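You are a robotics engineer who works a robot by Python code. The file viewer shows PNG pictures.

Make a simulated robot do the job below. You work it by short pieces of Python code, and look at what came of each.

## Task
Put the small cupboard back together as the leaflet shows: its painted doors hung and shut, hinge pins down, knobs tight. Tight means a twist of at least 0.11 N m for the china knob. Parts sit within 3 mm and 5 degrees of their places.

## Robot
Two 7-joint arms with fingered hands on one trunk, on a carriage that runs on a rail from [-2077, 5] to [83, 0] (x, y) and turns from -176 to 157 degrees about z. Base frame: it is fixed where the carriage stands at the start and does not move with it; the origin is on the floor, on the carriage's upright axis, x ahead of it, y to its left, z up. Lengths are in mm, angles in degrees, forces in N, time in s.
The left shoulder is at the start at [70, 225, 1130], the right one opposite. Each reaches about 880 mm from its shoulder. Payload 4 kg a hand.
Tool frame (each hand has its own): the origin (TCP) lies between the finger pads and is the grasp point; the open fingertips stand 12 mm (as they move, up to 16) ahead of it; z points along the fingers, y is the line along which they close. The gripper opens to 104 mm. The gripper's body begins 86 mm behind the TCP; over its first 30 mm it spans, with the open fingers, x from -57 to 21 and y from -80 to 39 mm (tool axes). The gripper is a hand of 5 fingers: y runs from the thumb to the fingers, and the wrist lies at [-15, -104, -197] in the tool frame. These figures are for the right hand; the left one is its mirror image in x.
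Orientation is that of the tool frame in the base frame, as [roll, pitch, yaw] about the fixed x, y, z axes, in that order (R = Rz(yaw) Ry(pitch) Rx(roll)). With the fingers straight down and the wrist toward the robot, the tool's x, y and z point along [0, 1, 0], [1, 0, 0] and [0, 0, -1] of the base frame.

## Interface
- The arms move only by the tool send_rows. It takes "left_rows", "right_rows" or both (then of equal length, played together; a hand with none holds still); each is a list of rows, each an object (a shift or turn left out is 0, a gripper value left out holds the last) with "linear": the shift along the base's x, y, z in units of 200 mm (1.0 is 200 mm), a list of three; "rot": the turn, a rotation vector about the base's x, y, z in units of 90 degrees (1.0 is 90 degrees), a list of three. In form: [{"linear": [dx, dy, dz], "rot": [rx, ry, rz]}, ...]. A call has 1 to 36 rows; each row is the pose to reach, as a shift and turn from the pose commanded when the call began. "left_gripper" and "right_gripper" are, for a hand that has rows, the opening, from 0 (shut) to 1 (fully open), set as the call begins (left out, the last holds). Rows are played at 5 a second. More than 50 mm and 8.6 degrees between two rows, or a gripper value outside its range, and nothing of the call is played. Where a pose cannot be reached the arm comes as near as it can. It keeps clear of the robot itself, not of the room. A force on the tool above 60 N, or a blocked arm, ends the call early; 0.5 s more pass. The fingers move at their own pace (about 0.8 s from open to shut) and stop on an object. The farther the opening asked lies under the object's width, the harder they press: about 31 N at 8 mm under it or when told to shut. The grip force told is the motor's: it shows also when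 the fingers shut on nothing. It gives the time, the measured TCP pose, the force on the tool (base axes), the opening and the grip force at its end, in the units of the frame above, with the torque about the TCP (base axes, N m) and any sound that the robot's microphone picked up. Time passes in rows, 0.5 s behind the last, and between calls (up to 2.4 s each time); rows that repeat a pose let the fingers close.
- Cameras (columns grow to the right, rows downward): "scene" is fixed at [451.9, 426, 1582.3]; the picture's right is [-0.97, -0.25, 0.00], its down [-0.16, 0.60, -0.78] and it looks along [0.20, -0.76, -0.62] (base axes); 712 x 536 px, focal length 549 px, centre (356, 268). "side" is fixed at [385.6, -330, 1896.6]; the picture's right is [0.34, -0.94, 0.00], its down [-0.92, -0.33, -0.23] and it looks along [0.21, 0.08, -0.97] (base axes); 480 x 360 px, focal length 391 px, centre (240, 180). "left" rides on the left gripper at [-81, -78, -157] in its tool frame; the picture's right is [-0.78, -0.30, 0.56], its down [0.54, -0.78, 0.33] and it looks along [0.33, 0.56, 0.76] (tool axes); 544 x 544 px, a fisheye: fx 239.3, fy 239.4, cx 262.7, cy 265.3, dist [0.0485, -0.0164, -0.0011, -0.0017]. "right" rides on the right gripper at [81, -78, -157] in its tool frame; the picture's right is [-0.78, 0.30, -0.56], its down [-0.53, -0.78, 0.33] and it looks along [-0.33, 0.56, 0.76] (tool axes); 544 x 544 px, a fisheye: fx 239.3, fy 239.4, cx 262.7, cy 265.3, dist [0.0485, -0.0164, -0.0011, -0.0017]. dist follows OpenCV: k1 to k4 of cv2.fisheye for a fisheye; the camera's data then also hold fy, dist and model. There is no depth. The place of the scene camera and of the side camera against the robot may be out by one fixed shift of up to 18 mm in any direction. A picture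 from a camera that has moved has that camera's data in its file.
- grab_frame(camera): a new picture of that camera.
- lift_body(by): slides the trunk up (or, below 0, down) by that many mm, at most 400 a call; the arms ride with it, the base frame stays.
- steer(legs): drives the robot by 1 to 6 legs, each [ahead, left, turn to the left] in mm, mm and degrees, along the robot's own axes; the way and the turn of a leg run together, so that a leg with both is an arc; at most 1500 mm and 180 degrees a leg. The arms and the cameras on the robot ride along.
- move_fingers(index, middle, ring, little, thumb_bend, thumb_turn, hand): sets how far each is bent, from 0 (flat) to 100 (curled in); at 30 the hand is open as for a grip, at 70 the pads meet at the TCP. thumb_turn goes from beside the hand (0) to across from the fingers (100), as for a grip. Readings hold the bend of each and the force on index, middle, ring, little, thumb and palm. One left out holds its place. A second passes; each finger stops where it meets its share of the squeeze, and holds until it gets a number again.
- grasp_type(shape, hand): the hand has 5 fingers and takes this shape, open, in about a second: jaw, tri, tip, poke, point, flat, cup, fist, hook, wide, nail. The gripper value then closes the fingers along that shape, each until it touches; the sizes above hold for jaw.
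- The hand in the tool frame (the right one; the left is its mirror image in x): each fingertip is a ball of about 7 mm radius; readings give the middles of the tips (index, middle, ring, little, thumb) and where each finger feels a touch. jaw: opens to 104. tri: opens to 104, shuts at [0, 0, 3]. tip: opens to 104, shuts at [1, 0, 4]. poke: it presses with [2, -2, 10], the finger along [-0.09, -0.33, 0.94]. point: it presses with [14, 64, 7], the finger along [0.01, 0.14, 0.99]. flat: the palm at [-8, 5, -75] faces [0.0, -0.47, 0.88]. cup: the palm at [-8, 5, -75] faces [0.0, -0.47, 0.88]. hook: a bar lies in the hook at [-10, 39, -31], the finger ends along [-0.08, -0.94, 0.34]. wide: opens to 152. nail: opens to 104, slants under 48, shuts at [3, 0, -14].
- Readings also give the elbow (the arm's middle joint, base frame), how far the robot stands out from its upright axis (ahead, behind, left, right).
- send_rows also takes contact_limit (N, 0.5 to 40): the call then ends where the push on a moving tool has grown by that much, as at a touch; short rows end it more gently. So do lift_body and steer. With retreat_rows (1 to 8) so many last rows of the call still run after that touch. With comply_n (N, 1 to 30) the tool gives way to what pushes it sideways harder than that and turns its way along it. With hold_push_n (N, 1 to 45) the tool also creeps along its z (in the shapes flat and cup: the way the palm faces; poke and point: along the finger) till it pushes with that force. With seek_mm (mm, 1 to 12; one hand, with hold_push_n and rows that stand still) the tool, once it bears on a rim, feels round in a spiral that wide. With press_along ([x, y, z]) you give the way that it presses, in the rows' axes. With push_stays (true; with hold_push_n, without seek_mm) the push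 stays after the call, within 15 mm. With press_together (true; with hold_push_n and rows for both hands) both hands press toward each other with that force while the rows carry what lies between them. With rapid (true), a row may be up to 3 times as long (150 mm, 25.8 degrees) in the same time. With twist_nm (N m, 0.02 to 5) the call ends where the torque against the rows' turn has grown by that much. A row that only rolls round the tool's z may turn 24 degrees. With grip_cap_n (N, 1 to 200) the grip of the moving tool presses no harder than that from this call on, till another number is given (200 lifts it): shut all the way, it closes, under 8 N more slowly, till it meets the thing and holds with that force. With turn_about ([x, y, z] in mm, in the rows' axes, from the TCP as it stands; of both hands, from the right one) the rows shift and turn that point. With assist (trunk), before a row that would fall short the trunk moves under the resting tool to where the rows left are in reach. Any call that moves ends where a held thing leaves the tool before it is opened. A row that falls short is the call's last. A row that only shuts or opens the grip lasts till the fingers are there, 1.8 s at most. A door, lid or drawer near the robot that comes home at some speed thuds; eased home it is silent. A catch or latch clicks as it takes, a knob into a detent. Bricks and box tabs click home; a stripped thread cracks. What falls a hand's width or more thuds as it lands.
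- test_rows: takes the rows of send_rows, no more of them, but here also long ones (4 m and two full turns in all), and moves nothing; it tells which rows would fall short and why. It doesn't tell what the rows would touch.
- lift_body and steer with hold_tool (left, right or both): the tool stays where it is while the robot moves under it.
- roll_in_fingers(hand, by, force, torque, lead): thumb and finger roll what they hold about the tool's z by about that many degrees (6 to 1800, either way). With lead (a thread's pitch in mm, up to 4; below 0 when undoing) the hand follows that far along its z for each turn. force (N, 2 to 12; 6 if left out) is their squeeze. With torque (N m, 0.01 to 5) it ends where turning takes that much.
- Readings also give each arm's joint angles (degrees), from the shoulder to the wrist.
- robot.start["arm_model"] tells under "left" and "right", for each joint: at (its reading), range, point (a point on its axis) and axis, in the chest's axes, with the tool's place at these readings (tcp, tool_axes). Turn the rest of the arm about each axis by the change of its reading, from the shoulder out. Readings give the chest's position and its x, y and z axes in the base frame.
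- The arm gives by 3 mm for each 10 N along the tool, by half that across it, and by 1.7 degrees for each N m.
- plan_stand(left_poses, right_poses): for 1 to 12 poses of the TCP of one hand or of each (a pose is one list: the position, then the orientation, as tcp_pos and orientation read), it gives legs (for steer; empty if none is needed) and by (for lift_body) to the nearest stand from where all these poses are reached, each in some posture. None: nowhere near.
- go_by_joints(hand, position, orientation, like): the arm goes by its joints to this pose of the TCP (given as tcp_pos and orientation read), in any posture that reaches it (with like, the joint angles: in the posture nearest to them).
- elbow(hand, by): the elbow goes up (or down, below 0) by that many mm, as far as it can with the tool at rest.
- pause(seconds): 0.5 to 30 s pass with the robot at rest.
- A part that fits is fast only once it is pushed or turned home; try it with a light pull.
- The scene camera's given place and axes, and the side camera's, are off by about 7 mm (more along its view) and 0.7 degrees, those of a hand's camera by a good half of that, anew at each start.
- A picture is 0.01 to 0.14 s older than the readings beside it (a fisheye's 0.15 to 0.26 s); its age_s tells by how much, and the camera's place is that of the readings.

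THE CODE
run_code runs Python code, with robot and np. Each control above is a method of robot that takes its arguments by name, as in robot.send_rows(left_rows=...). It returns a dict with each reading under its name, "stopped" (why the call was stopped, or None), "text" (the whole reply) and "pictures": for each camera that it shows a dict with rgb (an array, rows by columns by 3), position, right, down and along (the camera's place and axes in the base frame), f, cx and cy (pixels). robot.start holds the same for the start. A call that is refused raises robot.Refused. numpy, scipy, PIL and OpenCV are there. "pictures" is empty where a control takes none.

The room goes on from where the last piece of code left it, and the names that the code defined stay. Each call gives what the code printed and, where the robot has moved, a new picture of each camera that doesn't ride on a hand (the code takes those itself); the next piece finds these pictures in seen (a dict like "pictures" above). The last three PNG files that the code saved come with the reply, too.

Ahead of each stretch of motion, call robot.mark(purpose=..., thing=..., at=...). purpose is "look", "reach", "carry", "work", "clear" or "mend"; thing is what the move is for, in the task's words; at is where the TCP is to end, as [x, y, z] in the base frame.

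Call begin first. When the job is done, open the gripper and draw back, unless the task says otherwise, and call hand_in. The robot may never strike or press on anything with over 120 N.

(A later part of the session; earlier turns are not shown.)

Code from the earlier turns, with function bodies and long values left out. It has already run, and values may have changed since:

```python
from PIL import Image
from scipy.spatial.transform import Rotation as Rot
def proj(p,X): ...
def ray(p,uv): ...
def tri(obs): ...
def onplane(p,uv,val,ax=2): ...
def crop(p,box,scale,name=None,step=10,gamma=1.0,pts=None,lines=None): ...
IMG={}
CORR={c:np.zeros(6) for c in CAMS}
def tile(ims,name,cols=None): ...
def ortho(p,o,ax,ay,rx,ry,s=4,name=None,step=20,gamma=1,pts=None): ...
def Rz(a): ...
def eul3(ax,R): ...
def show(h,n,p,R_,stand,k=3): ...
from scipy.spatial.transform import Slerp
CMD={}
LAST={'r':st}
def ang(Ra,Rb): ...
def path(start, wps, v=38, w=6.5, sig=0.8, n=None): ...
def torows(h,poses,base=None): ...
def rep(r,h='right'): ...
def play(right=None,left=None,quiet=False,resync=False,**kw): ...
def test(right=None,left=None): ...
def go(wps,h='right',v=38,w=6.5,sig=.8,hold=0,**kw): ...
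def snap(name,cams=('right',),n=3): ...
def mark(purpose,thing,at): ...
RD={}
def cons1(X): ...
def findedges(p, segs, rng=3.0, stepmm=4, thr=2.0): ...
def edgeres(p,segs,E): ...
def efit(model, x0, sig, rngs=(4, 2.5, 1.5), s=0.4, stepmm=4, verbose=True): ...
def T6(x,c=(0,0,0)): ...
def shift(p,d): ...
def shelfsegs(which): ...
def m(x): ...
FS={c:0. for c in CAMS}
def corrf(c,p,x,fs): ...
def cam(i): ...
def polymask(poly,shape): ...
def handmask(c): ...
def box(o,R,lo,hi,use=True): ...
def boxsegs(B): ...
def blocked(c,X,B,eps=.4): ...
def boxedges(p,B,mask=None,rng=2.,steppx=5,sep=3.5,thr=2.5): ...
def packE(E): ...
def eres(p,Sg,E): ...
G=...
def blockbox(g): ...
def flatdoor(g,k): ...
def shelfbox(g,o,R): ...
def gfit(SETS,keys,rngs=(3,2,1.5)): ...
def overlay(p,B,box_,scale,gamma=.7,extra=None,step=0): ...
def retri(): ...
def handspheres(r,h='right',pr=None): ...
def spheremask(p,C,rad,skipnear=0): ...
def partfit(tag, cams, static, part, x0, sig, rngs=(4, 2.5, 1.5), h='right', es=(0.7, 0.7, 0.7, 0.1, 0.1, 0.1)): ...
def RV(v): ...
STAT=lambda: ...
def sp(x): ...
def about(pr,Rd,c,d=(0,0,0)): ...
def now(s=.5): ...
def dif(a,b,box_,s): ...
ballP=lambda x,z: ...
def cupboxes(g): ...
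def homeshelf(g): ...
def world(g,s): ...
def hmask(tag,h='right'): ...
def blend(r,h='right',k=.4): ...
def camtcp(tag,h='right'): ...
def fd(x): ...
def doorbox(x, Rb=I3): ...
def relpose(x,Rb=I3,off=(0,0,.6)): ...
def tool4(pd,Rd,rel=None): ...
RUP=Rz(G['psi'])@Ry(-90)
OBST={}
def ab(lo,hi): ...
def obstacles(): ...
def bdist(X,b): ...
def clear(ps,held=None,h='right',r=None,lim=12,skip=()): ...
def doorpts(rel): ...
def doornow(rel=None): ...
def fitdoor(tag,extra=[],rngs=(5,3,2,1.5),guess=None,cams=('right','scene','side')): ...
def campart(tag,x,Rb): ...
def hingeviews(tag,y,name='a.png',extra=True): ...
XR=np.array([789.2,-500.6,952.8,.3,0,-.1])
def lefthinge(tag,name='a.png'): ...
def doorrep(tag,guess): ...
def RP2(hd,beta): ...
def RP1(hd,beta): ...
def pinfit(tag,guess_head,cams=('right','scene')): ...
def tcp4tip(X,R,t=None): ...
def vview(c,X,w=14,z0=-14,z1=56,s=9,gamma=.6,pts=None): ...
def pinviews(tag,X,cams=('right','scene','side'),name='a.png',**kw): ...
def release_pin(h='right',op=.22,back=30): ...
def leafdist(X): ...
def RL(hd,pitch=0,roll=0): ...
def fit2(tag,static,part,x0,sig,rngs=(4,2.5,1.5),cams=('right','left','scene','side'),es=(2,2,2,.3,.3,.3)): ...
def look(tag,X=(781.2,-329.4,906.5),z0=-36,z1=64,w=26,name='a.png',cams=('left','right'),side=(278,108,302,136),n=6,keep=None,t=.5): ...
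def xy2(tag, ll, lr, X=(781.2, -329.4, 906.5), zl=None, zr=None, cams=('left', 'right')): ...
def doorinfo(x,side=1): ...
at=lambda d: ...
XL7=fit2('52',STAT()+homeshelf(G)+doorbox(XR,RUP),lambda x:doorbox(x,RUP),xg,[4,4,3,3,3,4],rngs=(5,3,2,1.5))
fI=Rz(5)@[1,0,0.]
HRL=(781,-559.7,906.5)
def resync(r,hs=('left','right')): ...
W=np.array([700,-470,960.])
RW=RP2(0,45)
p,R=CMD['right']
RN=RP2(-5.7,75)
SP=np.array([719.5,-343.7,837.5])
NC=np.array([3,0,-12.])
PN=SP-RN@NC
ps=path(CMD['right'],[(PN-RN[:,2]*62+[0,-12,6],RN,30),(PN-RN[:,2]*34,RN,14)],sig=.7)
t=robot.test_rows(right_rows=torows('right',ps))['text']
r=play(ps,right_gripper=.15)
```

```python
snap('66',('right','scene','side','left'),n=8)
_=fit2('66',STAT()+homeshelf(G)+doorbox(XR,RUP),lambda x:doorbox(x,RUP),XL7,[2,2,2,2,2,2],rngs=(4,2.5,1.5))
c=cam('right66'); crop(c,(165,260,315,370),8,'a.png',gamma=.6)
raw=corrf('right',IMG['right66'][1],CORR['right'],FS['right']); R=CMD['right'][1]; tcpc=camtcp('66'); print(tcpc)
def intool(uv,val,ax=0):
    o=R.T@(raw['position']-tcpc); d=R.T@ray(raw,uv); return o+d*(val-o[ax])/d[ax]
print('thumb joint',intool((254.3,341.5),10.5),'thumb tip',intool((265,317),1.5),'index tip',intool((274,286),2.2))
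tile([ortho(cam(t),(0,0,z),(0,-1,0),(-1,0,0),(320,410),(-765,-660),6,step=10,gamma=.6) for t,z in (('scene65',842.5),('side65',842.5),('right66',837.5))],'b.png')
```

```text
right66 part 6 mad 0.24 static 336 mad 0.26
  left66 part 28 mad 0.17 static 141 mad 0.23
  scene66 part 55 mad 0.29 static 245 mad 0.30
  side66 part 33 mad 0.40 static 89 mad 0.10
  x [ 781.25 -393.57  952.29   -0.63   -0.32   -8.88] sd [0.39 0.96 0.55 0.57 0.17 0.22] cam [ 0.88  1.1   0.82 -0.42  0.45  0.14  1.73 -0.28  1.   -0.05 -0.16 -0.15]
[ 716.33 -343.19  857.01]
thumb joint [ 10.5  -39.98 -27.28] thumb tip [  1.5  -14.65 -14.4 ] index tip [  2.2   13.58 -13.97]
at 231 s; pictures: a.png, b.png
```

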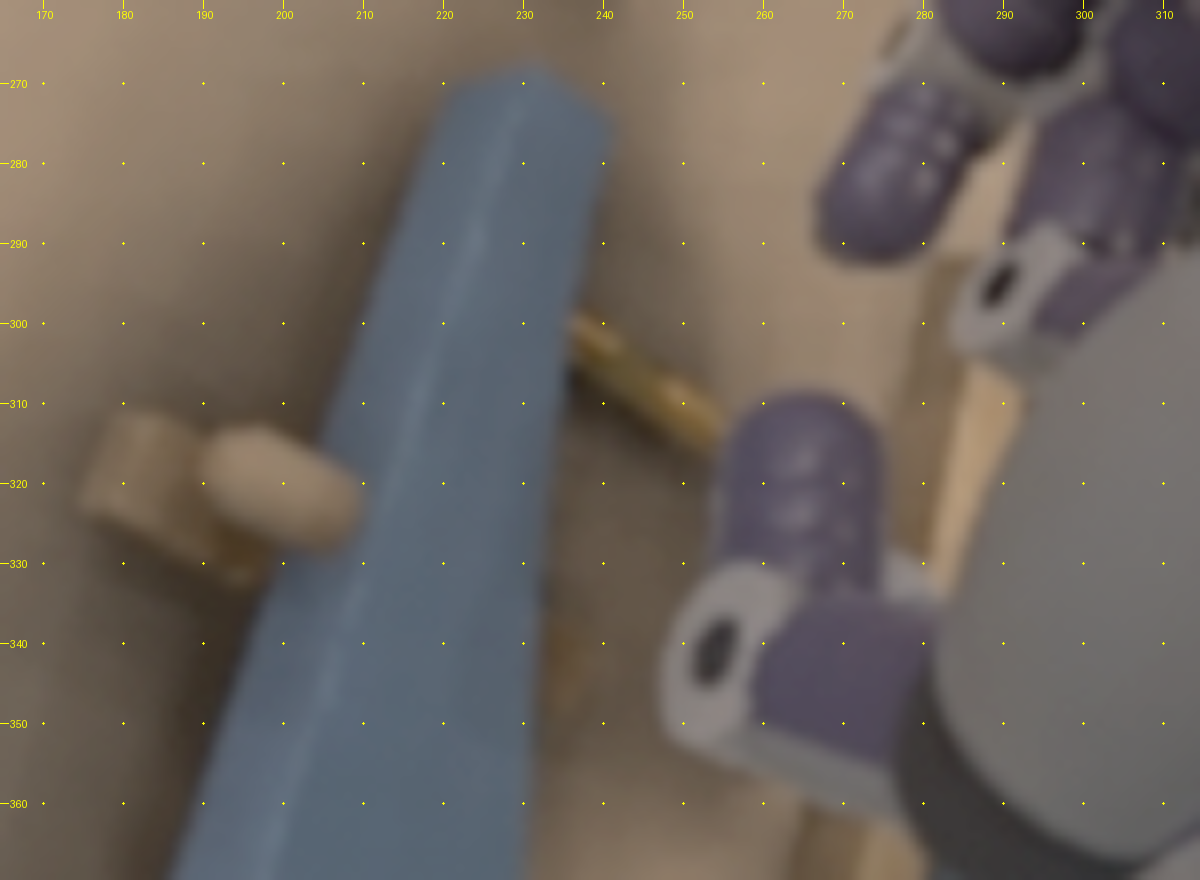

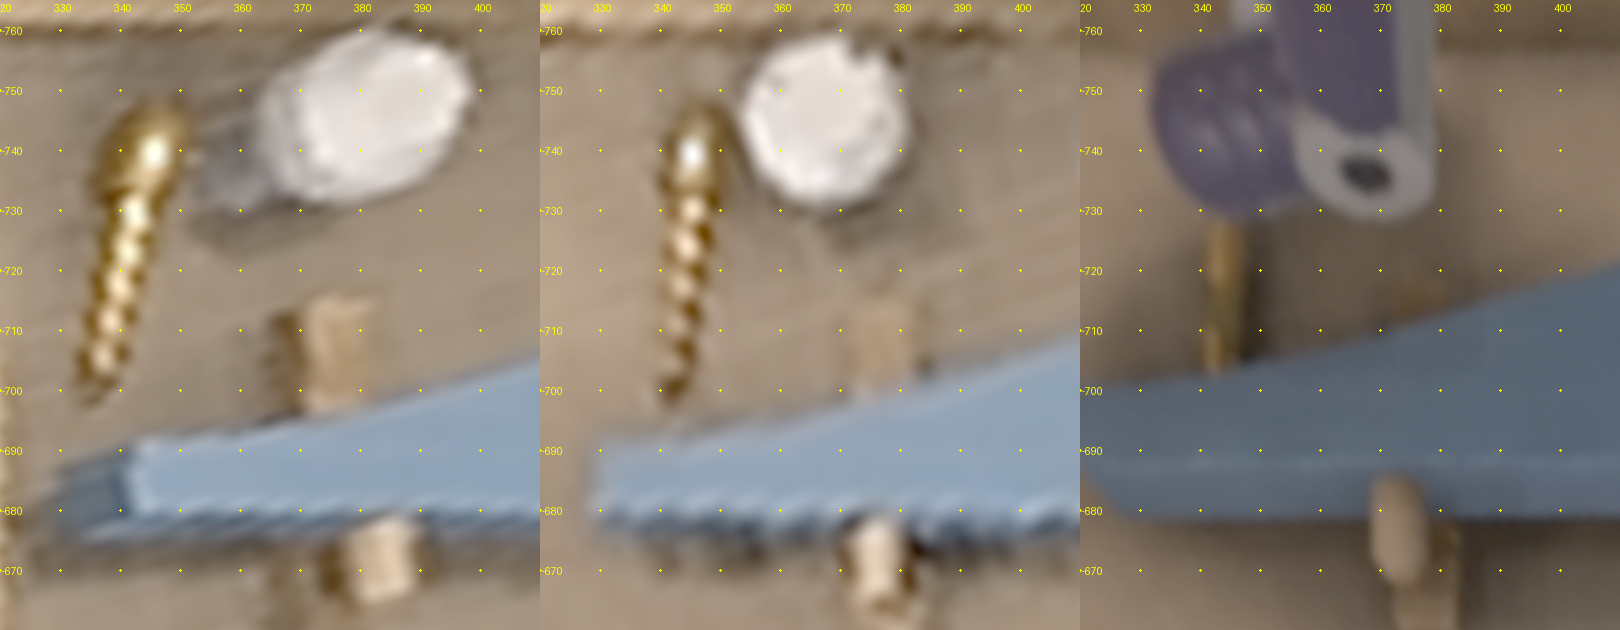

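```python
for z in (838,839.5):
    X=onplane(raw,(250,309.3),z); print(X,R.T@(X-tcpc))
p,R=CMD['right']; X=R.T@(onplane(raw,(250,309.3),838.5)-tcpc); dy=X[1]-(-.3); print(dy)
tg=p+R[:,2]*26+R[:,1]*dy+[1.5,-.15,0]
ps=path((p,R),[(p+(tg-p)*.6,R,9),(tg,R,5)],sig=.5)
r=play(ps,contact_limit=4)
look('67',X=(719.5,-343.7,834),z0=-8,z1=50,w=32,cams=('left',),side=None,keep='66'); snap('67',('right',),n=6)
crop(cam('right67'),(205,260,315,370),8,'b.png',gamma=.6)
```

```text
[ 721.81 -343.22  838.  ] [-0.35  0.51 19.78]
[ 720.49 -343.92  839.5 ] [ 0.47 -0.31 18.01]
0.537536446391466
t=232.8 right stopped: None tcp [ 724.8 -343.4  833.7] cmd [ 725.  -343.7  834.4] rot err [ 0.1 -0.  -0.2] F [0.6, -0.3, 0.9] M [0.02, -0.01, -0.03] w 15.8 gf 0.0
   q [-48.6, 133.1, -5.5, 77.5, 21.0, 47.4, 46.8] elbow [432.3, -408.1, 1228.0] ff [0.0, 0.0, 0.0, 0.0, 0.0, 0.1] tips [[2.3, 15.0, -14.2], [-8.6, -3.9, -46.9], [-25.5, -7.2, -54.9], [-35.6, -8.0, -62.1], [1.5, -14.7, -15.3]]
    right joints allow a turn about the tool's z of: [230.0, -360.0]
F [-0.17, 0.44, 0.25] tcp [724.7, -343.5, 833.8] w 15.8 ff [0.0, 0.0, 0.1, 0.1, 0.0, 0.0] bend [73.0, 93.0, 95.0, 96.0, 50.0, 100.0] tips [2.3, 15.0, -14.2] [1.5, -14.7, -15.3] None
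[[-0.99, -0.14]]
at 233 s; pictures: scene, side, a.png, b.png
```

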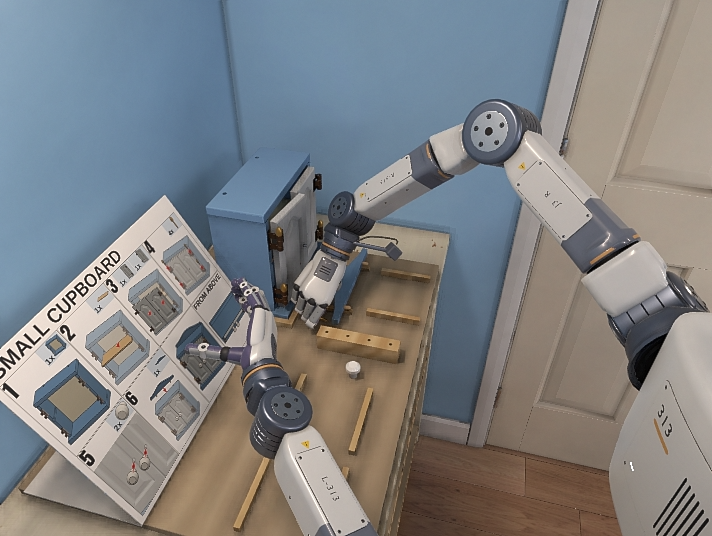

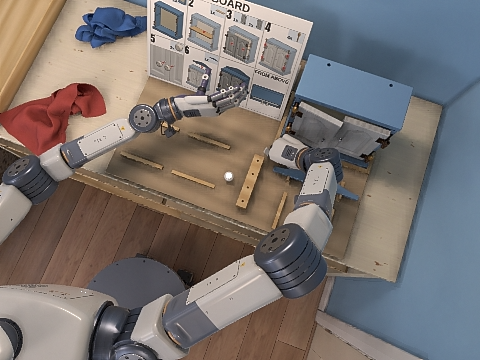

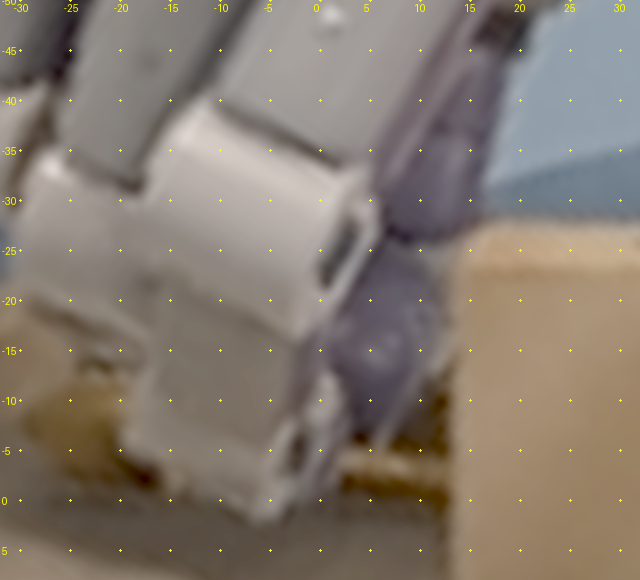

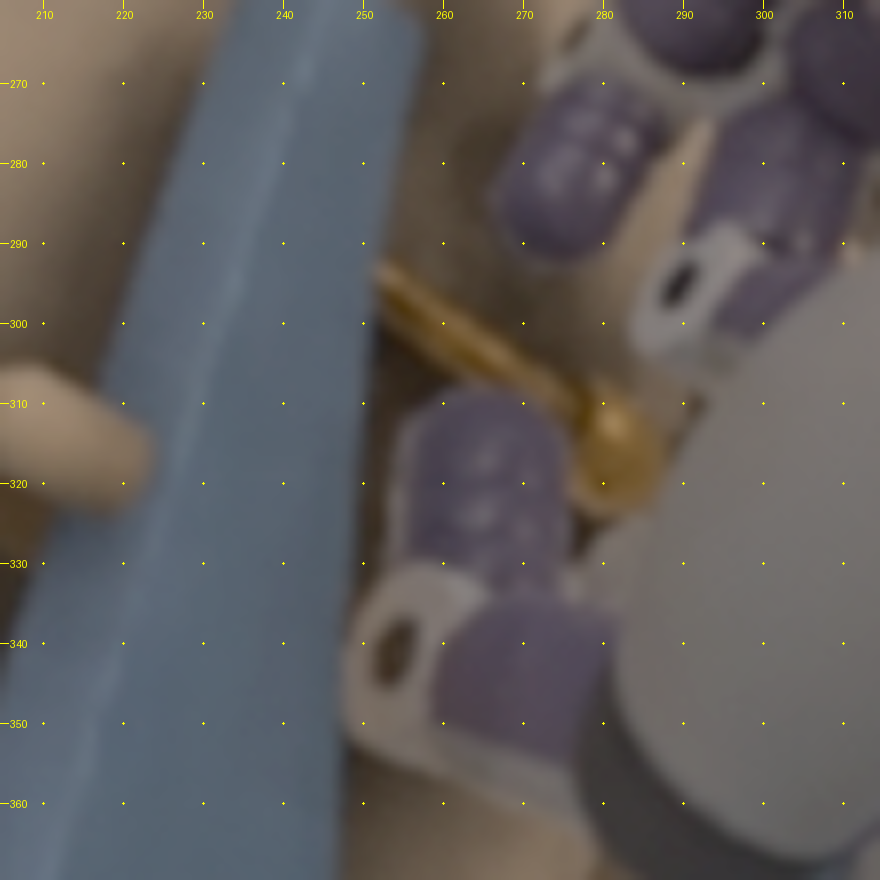

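```python
raw=corrf('right',IMG['right67'][1],CORR['right'],FS['right']); tcpc=camtcp('67'); R=CMD['right'][1]
for uv in ((254,295.5),(266,304),(276,311)): print(R.T@(onplane(raw,uv,838.5)-tcpc))
p,R=CMD['right']
r=play([(p,R)]*6,hold_push_n=3,resync=True)
print(r['text'][:300])
p,R=CMD['right']
r=play([(p,R)]*4,right_gripper=0,grip_cap_n=5,hold_push_n=3,resync=True)
look('68',X=(719.5,-343.7,834),z0=-8,z1=50,w=32,cams=('left',),side=None,keep='66'); snap('68',('right',),n=6)
crop(cam('right68'),(205,260,315,370),8,'b.png',gamma=.6)
```

```text
[13.97 -1.32 -9.01]
[-0.56 -0.13 -5.12]
[-13.81   0.98  -1.56]
t=234.6 right stopped: None tcp [ 725.1 -344.2  833.8] cmd [ 725.1 -344.2  833.8] rot err [0. 0. 0.] F [-0.3, -0.2, 3.3] M [-0.12, 0.02, 0.02] w 15.8 gf 0.1
   q [-48.7, 133.1, -5.4, 77.6, 21.0, 47.2, 46.8] elbow [432.7, -406.0, 1230.3] ff [0.0, 0.1, 0.1, 0.0, 3.2, 0.0] tips [[2.3, 15.0, -14.2], [-8.6, -3.9, -46.9], [-25.5, -7.2, -54.9], [-35.6, -8.0, -62.1], [2.1, -15.0, -14.7]]
    right_touch: [-, -, -, -, [4.2, -30.7, -12.2]] | right joints allow a turn about the tool's z of: [230.0, -360.0]
time: 234.6
left_tcp_pos: [818.4, -142.3, 990.3]
left_orientation: [92.0, -80.0, 73.3]
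left_ft_force: [-0.3, 0.6, -0.4]
left_mean force: [0.22, -0.13, -0.17]
left_moment: [0.01, -0.02, -0.01]
left_grip_width: 103.6
left_grip_force: 0.1
left_shape: jaw
left_bend: [30.0, 30.0, 30.0, 30.0, 30.0, 97.0]

t=236.5 right stopped: None tcp [ 726.3 -343.7  831.5] cmd [ 726.3 -343.7  831.5] rot err [0. 0. 0.] F [-0.6, 0.8, 2.3] M [-0.03, 0.0, -0.02] w 1.4 gf 5.4
   q [-49.0, 133.0, -5.2, 77.3, 21.1, 47.3, 46.7] elbow [434.5, -412.5, 1229.9] ff [3.6, 0.0, 0.0, 0.1, 4.2, 0.0] tips [[4.4, 5.3, -13.7], [-8.7, -2.7, -55.3], [-25.5, -5.6, -63.0], [-36.3, -6.3, -67.6], [3.4, -10.7, -14.9]]
    right_touch: [[-0.2, -1.7, -7.5], -, -, -, [0.8, -4.4, -9.6]] | right joints allow a turn about the tool's z of: [230.0, -360.0]
F [-1.39, 0.37, 2.47] tcp [726.4, -343.7, 831.5] w 1.3 ff [3.6, 0.1, 0.1, 0.0, 4.3, 0.1] bend [76.0, 99.0, 100.0, 100.0, 50.0, 100.0] tips [4.4, 5.3, -13.7] [3.4, -10.7, -14.9] [[-0.2, -0.8, -8.3], None, None, None, [0.0, -5.1, -8.9]]
[[-0.99, -0.14]]
at 237 s; pictures: scene, side, a.png, b.png
```

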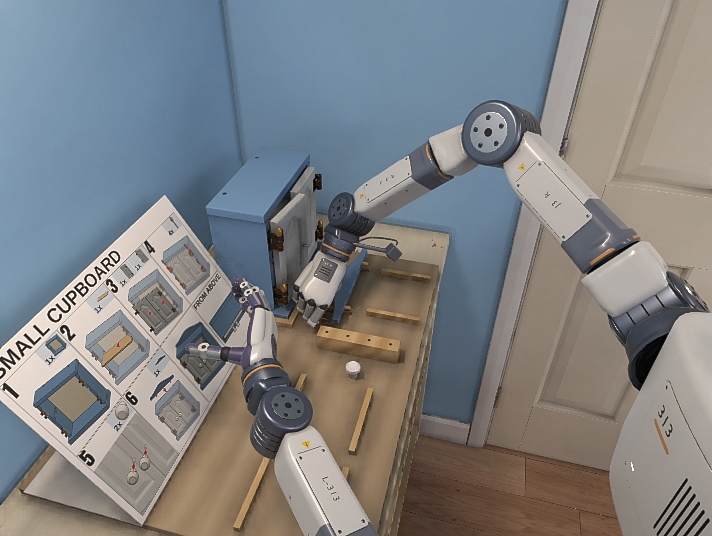

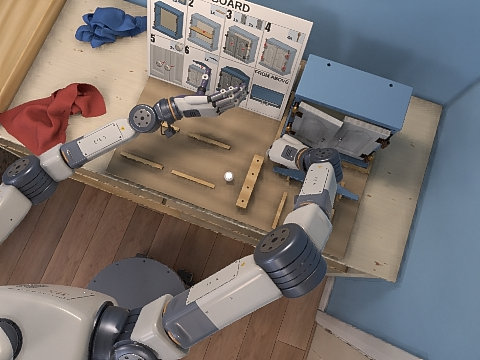

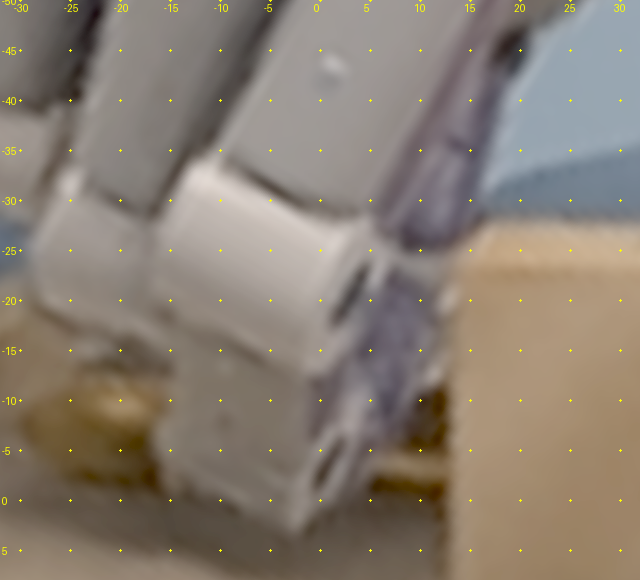

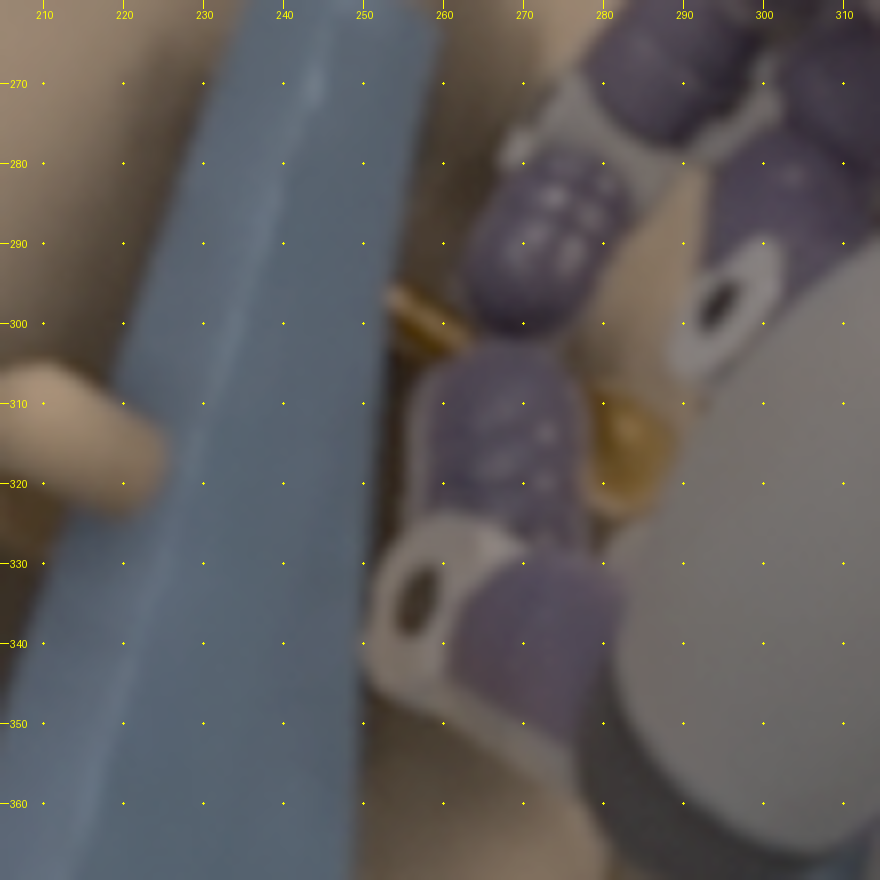

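```python
p,R=CMD['right']
r=play([(p-R[:,2]*d,R) for d in (2,6,13,21,29,36,40)])
look('69',X=(712,-343.7,834),z0=-8,z1=70,w=42,cams=('left',),side=None,keep='66'); snap('69',('right',),n=6)
crop(cam('right69'),(205,260,315,370),8,'b.png',gamma=.6)
```

```text
t=238.7 right stopped: None tcp [ 716.3 -342.5  868.6] cmd [ 716.  -342.7  870.1] rot err [-0.  -0.1 -0. ] F [-0.4, 0.7, -0.8] M [0.03, -0.05, 0.03] w 0.1 gf 5.5
   q [-41.2, 134.3, -9.5, 81.1, 19.6, 48.3, 49.2] elbow [417.5, -408.1, 1257.3] ff [3.9, 0.1, 0.0, 0.0, 4.0, 0.0] tips [[4.4, 5.3, -13.7], [-9.8, -3.5, -56.3], [-24.6, -5.6, -63.7], [-35.6, -5.7, -69.3], [3.4, -10.7, -14.9]]
    right_touch: [[0.0, -0.6, -8.0], -, -, -, [-0.6, -5.1, -9.2]] | right joints allow a turn about the tool's z of: [230.0, -360.0]
F [-0.17, 0.08, -0.61] tcp [716.2, -342.5, 868.2] w 0.1 ff [3.9, 0.0, 0.1, 0.1, 4.0, 0.0] bend [76.0, 99.0, 100.0, 100.0, 50.0, 100.0] tips [4.4, 5.3, -13.7] [3.4, -10.7, -14.9] [[0.1, -1.1, -8.5], None, None, None, [-0.1, -4.1, -8.1]]
[[-0.99, -0.11]]
at 239 s; pictures: scene, side, a.png, b.png
```

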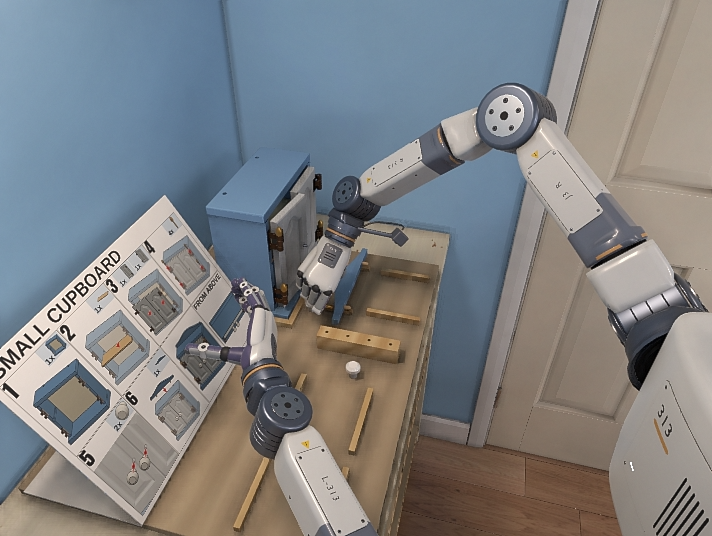

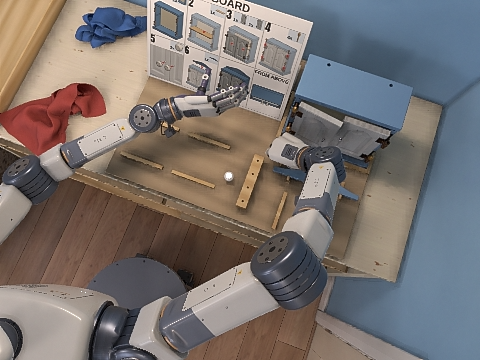

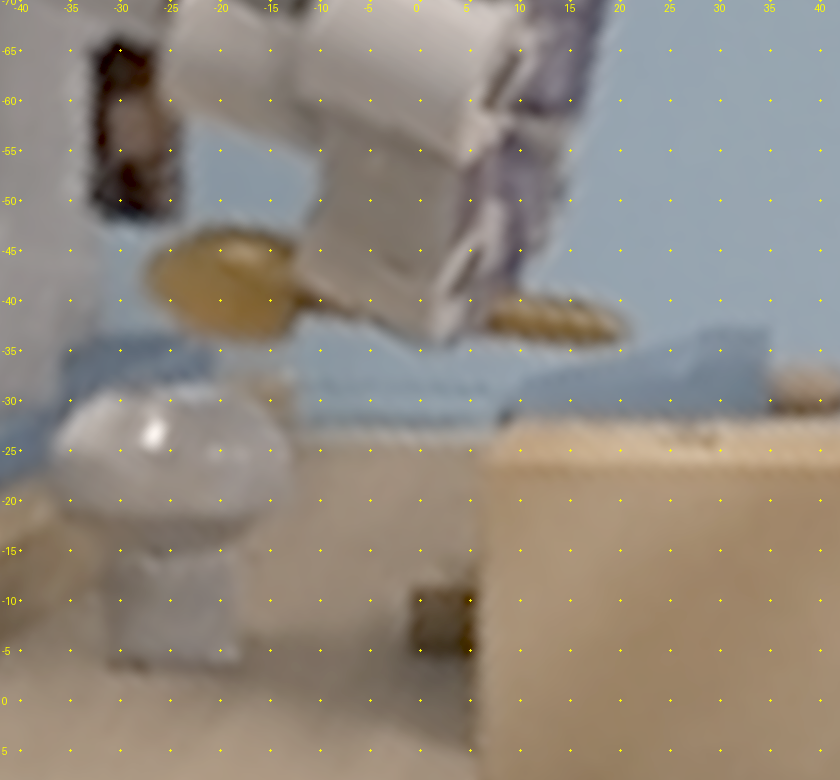

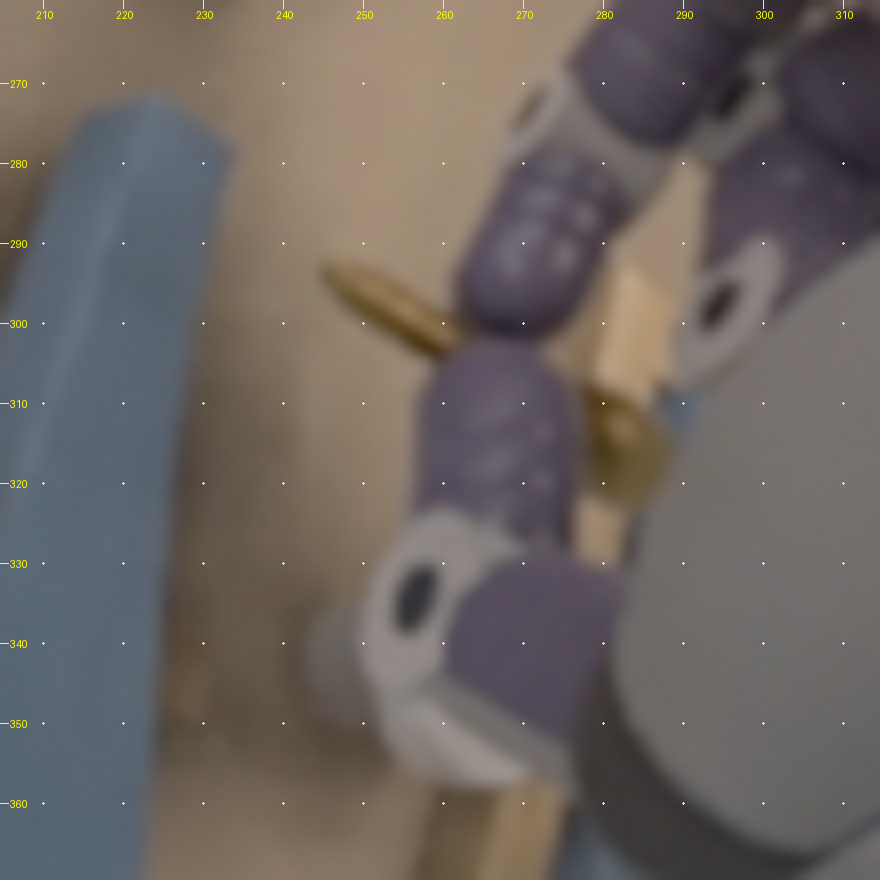

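```python
def vpix(c,X,l,z):
    v=np.array(X)-c['position']; v[2]=0; v/=np.linalg.norm(v); ax=np.array([v[1],-v[0],0]); return proj(c,np.array(X)+ax*l+[0,0,-z])[0]
L=cam('left69'); raw=corrf('right',IMG['right69'][1],CORR['right'],FS['right']); tcpc=camtcp('69'); R=CMD['right'][1]; X0=(712,-343.7,834)
a=tri([(L,vpix(L,X0,20.7,-37)),(raw,(244.5,292.8))]); b=tri([(L,vpix(L,X0,-18.5,-41.7)),(raw,(282.5,316))]); print(a,b)
ta,tb=R.T@(a[0]-tcpc),R.T@(b[0]-tcpc); print(ta,tb); u=(ta-tb)/np.linalg.norm(ta-tb); print(u)
HRU=(781,-559.7,1034.3)
def upright(R,u):
    w=R@u; k=np.cross(w,[0,0,-1.]); return RV(k/np.linalg.norm(k)*np.degrees(np.arcsin(np.linalg.norm(k))))@R
RI=upright(RP2(2,-9),u); print(RI)
fI=Rz(2)@[1,0,0.]; PI=np.array(HRU)+[0,-1,9]-fI*6-RI@ta; print(PI,'wrist',PI+RI@[-15,-104,-197])
held=np.array([ta,tb,tb-u*9])
p,R=CMD['right']; SL=Slerp([0,1],Rot.from_matrix([R,RI]))
ps=path(CMD['right'],[(p+[-12,-6,40],SL(.08).as_matrix(),22),(np.array([700,-470,1010.]),SL(.65).as_matrix(),30,6),(PI-fI*30+[0,6,3],RI,28,6),(PI,RI,10)],sig=.8)
clear(ps,held,r=RD['69'],lim=25); print(robot.test_rows(right_rows=torows('right',ps+[(PI+fI*6+[0,0,-25],RI)]))['text'][:400])
show('right','g',PI,RI,(83.8,12.4,1095))
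```

```text
(array([ 691.37, -343.31,  871.26]), array([[-0.01,  0.07],
       [-0.04, -0.01]])) (array([ 732.46, -345.43,  877.1 ]), array([[-0.54,  1.63],
       [-1.16, -0.16]]))
[22.1  -3.55 -8.43] [-19.1   -1.52  -3.43]
[ 0.99 -0.05 -0.12]
[[ 0.12 -0.03  0.99]
 [ 0.05  1.    0.03]
 [-0.99  0.05  0.12]]
[ 780.62 -558.29 1066.4 ] wrist [ 586.88 -668.39 1052.52]
20 rows; near: {('hand', 'kB'): (24.5, 0, 83), ('hand', 'hll'): (24.8, 0, 65), ('held', 'kB'): (21.9, 0, 1), ('held', 'crest'): (23.7, 0, 0), ('held', 'cup11'): (6.7, 19, 0), ('held', 'hru'): (9.1, 19, 0), ('hand', 'cup11'): (18.0, 19, 17), ('held', 'rd'): (15.1, 19, 0), ('hand', 'rd'): (15.6, 19, 17), ('hand', 'hru'): (20.3, 19, 17), ('hand', 'wall'): (24.6, 19, 87)}
every row is in reach
right fingertips at the last pose, as now bent (base frame): [[773.0, -554.0, 1034.0], [729.0, -564.0, 1041.0], [720.0, -567.0, 1056.0], [714.0, -568.0, 1067.0], [772.0, -570.0, 1034.0]]
g          -1 m5 [66, 38, 74, 54, 47, -110, -166] e[479, -372, 994] | m25 [-40, 118, -27, 54, -99, -85, 146] e[376, -477, 1200] | m6 [-60, 133, -49, 54, -61, -104, 150] e[449, -416, 1194]
g          1 m5 [66, 38, 74, 54, -133, 110, 14] e[479, -372, 994] | m52 [9, 79, 5, 54, -11, 62, -1] e[301, -524, 1033] | m6 [-60, 133, -49, 54, 119, 104, -30] e[449, -416, 1194]
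at 239 s; pictures: scene, side
```

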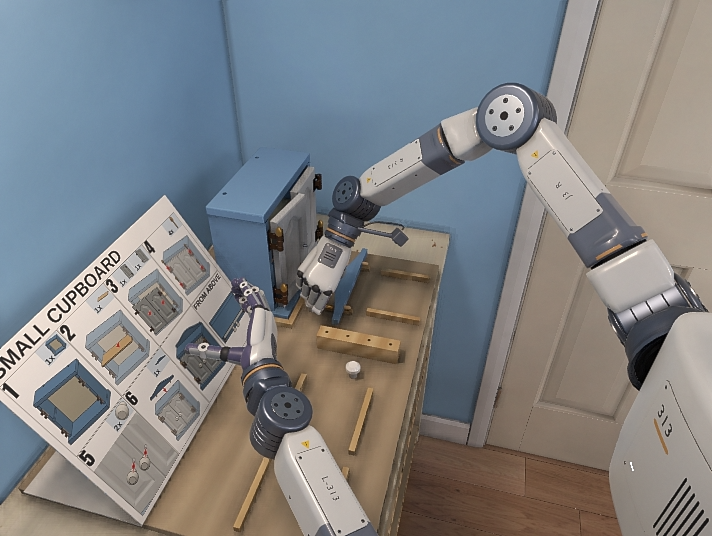

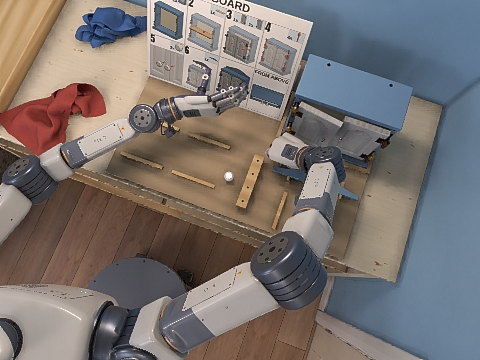

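```python
mark('carry','hinge pin',PI+fI*6+[0,0,-23])
r=play(ps)
look('70',X=HRU,keep='66',z0=-36,z1=66,w=20,cams=('left','right','scene'),side=None)
```

```text
t=243.7 right stopped: None tcp [ 780.  -558.9 1064.3] cmd [ 780.6 -558.3 1066.4] rot err [-0.1  0.  -0.2] F [0.2, -0.2, -0.5] M [-0.01, -0.03, 0.03] w 0.0 gf 4.9
   q [44.0, 87.6, -49.6, 54.1, 13.0, 62.1, -12.2] elbow [297.7, -529.3, 1081.2] ff [3.7, 0.1, 0.1, 0.0, 3.7, 0.0] tips [[5.4, 4.6, -13.9], [-9.8, -3.5, -56.3], [-24.6, -5.6, -63.7], [-35.6, -5.7, -69.3], [3.4, -10.7, -14.9]]
    right_touch: [[0.0, -1.0, -8.0], -, -, -, [0.5, -5.9, -7.9]] | right joints allow a turn about the tool's z of: [170.0, -150.0]
F [0.0, -0.01, -0.15] tcp [779.8, -558.9, 1064.2] w 0.0 ff [3.6, 0.2, 0.0, 0.0, 3.6, 0.0] bend [76.0, 99.0, 100.0, 100.0, 50.0, 100.0] tips [5.4, 4.6, -13.9] [3.4, -10.7, -14.9] [[-0.3, -0.9, -8.3], None, None, None, [-0.7, -6.1, -8.0]]
[[-0.98, -0.19], [0.49, -0.87], [-0.95, -0.32]]
at 244 s; pictures: scene, side, a.png
```

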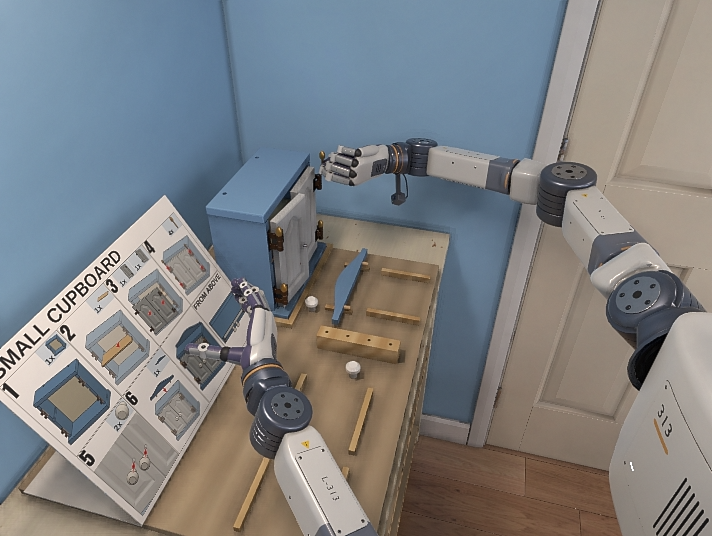

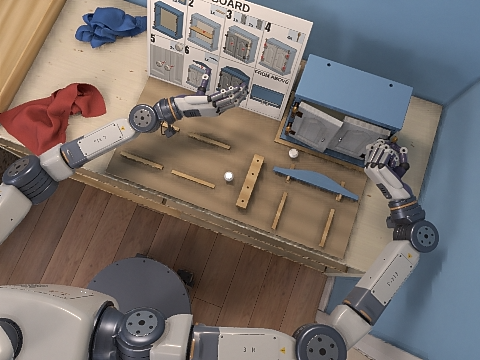

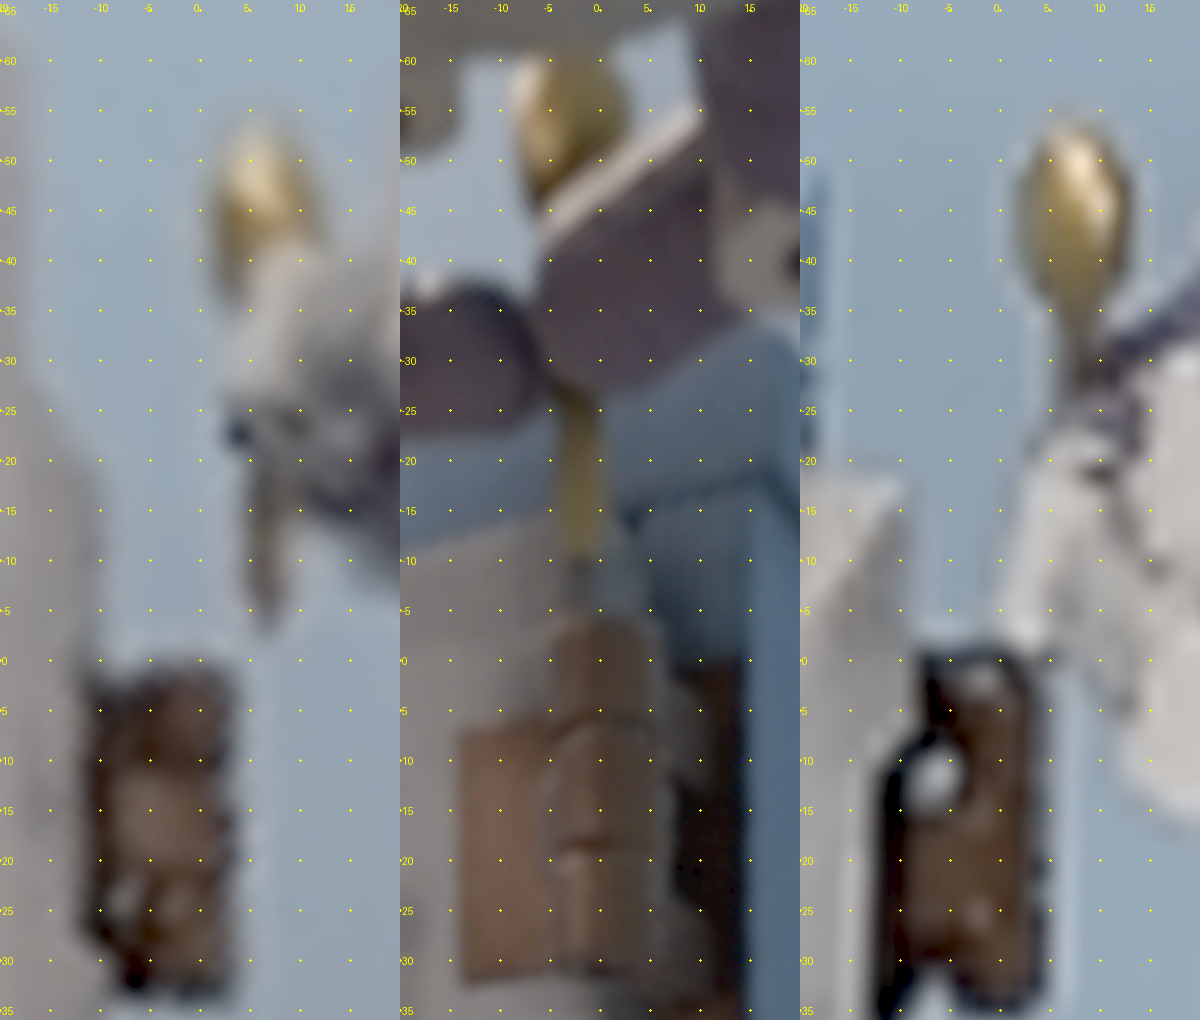

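```python
p,R=CMD['right']; tip=p+R@ta
tg=about((p,R),RV([1.3,0,0]),tip,(7.9,1.6,0))
r=play(path((p,R),[tg+(3.5,1.5)],sig=.5))
look('71',X=HRU,keep='66',z0=-36,z1=60,w=20,cams=('left','right','scene'),side=None)
```

```text
t=245.3 right stopped: None tcp [ 788.8 -557.4 1065.4] cmd [ 788.5 -557.2 1066.5] rot err [-0.2 -0.2 -0.2] F [-0.6, -0.9, -0.6] M [0.02, -0.01, -0.01] w 0.0 gf 4.6
   q [45.2, 85.6, -48.8, 52.2, 11.3, 62.3, -10.8] elbow [307.9, -527.2, 1072.4] ff [3.7, 0.0, 0.1, 0.0, 3.7, 0.0] tips [[5.4, 4.6, -13.9], [-9.8, -3.5, -56.3], [-24.6, -5.6, -63.7], [-35.6, -5.7, -69.3], [3.4, -10.7, -14.9]]
    right_touch: [[0.8, -1.2, -8.5], -, -, -, [-0.8, -6.2, -7.4]] | right joints allow a turn about the tool's z of: [170.0, -150.0]
F [0.2, -0.21, -0.17] tcp [788.8, -557.5, 1065.5] w 0.0 ff [3.7, 0.0, 0.0, 0.0, 3.7, 0.0] bend [76.0, 99.0, 100.0, 100.0, 50.0, 100.0] tips [5.4, 4.6, -13.9] [3.4, -10.7, -14.9] [[-0.6, -0.7, -7.6], None, None, None, [0.7, -5.7, -7.2]]
[[-0.98, -0.19], [0.5, -0.87], [-0.95, -0.32]]
at 246 s; pictures: scene, side, a.png
```

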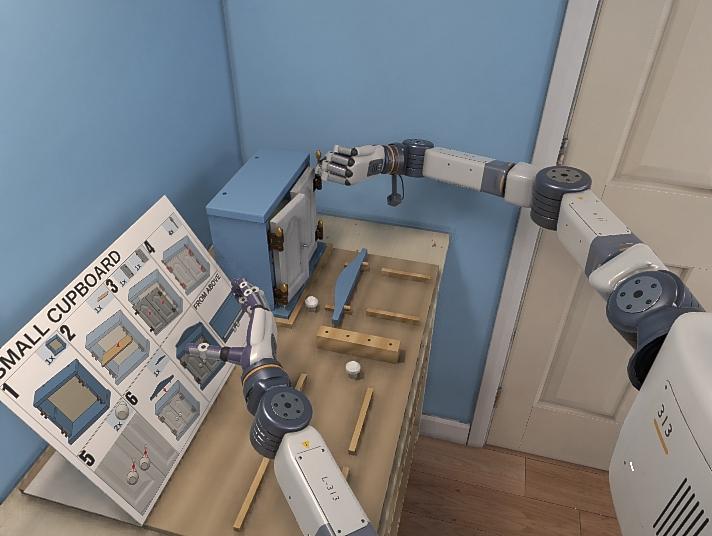

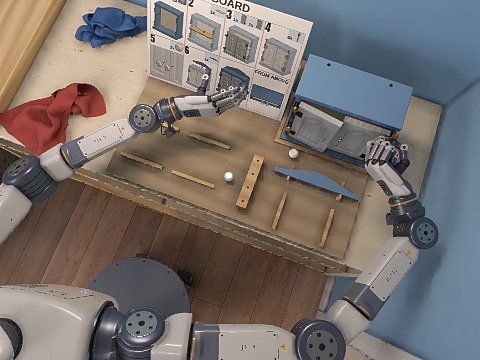

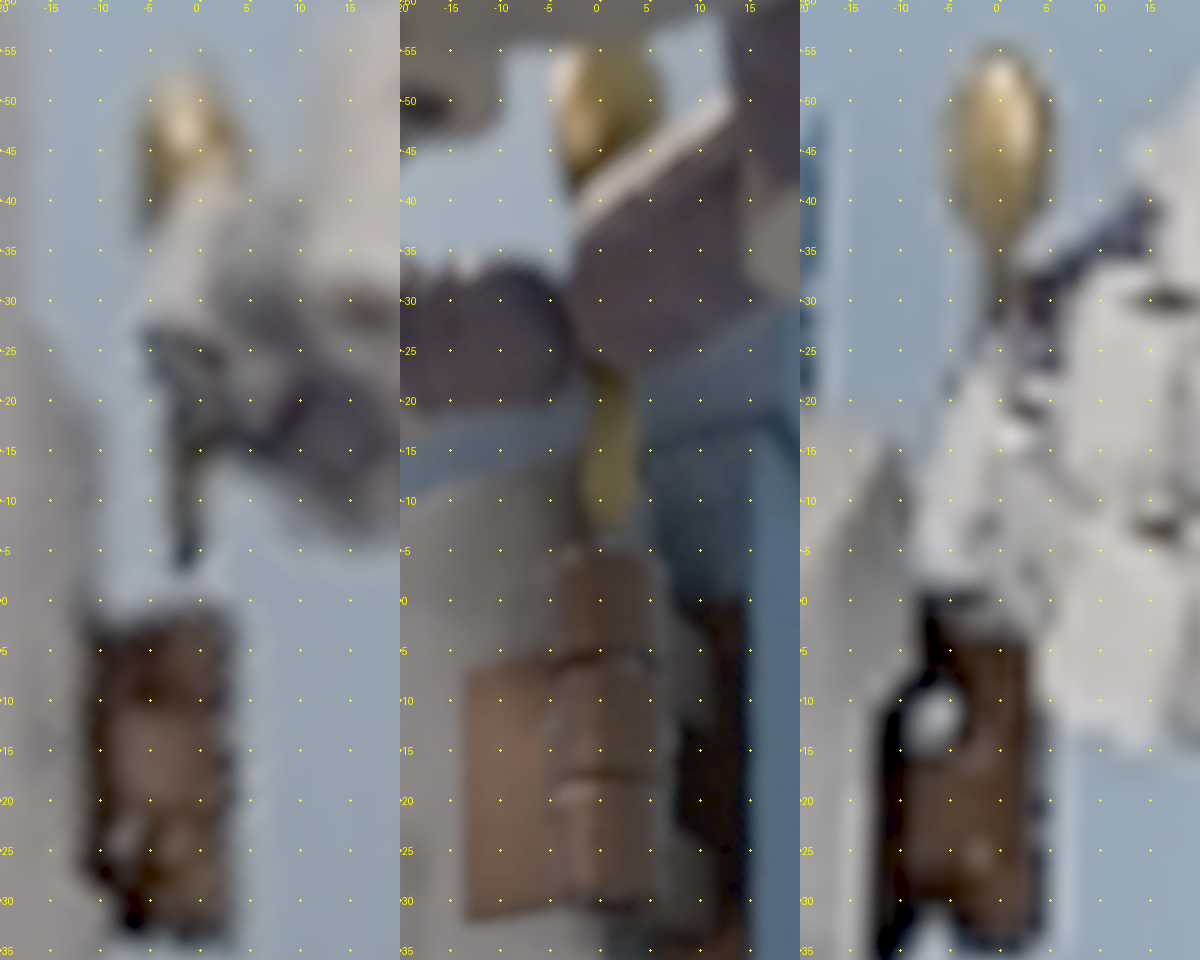

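```python
p,R=CMD['right']
r=play([(p+np.array([0,0,-z]),R) for z in (2,5,8,11,13,15,16)],contact_limit=3)
look('72',X=HRU,keep='66',z0=-36,z1=50,w=20,cams=('left','right','scene'),side=None)
```

```text
t=247.5 right stopped: None tcp [ 789.9 -557.7 1047.9] cmd [ 788.5 -557.2 1050.5] rot err [-0.2 -0.2 -0.2] F [-1.3, 0.4, -0.3] M [0.0, 0.0, 0.02] w 0.0 gf 5.3
   q [43.3, 85.0, -49.3, 51.6, 13.5, 63.0, -13.2] elbow [309.9, -526.7, 1071.5] ff [3.8, 0.0, 0.0, 0.0, 3.7, 0.1] tips [[5.4, 4.6, -13.9], [-9.8, -3.5, -56.3], [-24.6, -5.6, -63.7], [-35.6, -5.7, -69.3], [3.4, -10.7, -14.9]]
    right_touch: [[-0.1, -0.7, -8.6], -, -, -, [-0.9, -5.8, -7.6]] | right joints allow a turn about the tool's z of: [170.0, -140.0]
F [0.14, 0.23, -0.15] tcp [789.9, -557.6, 1047.8] w 0.0 ff [3.7, 0.0, 0.0, 0.0, 3.7, 0.0] bend [76.0, 99.0, 100.0, 100.0, 50.0, 100.0] tips [5.4, 4.6, -13.9] [3.4, -10.7, -14.9] [[0.3, -1.7, -8.2], None, None, None, [-1.2, -6.7, -7.4]]
[[-0.98, -0.19], [0.49, -0.87], [-0.95, -0.32]]
at 248 s; pictures: scene, side, a.png
```

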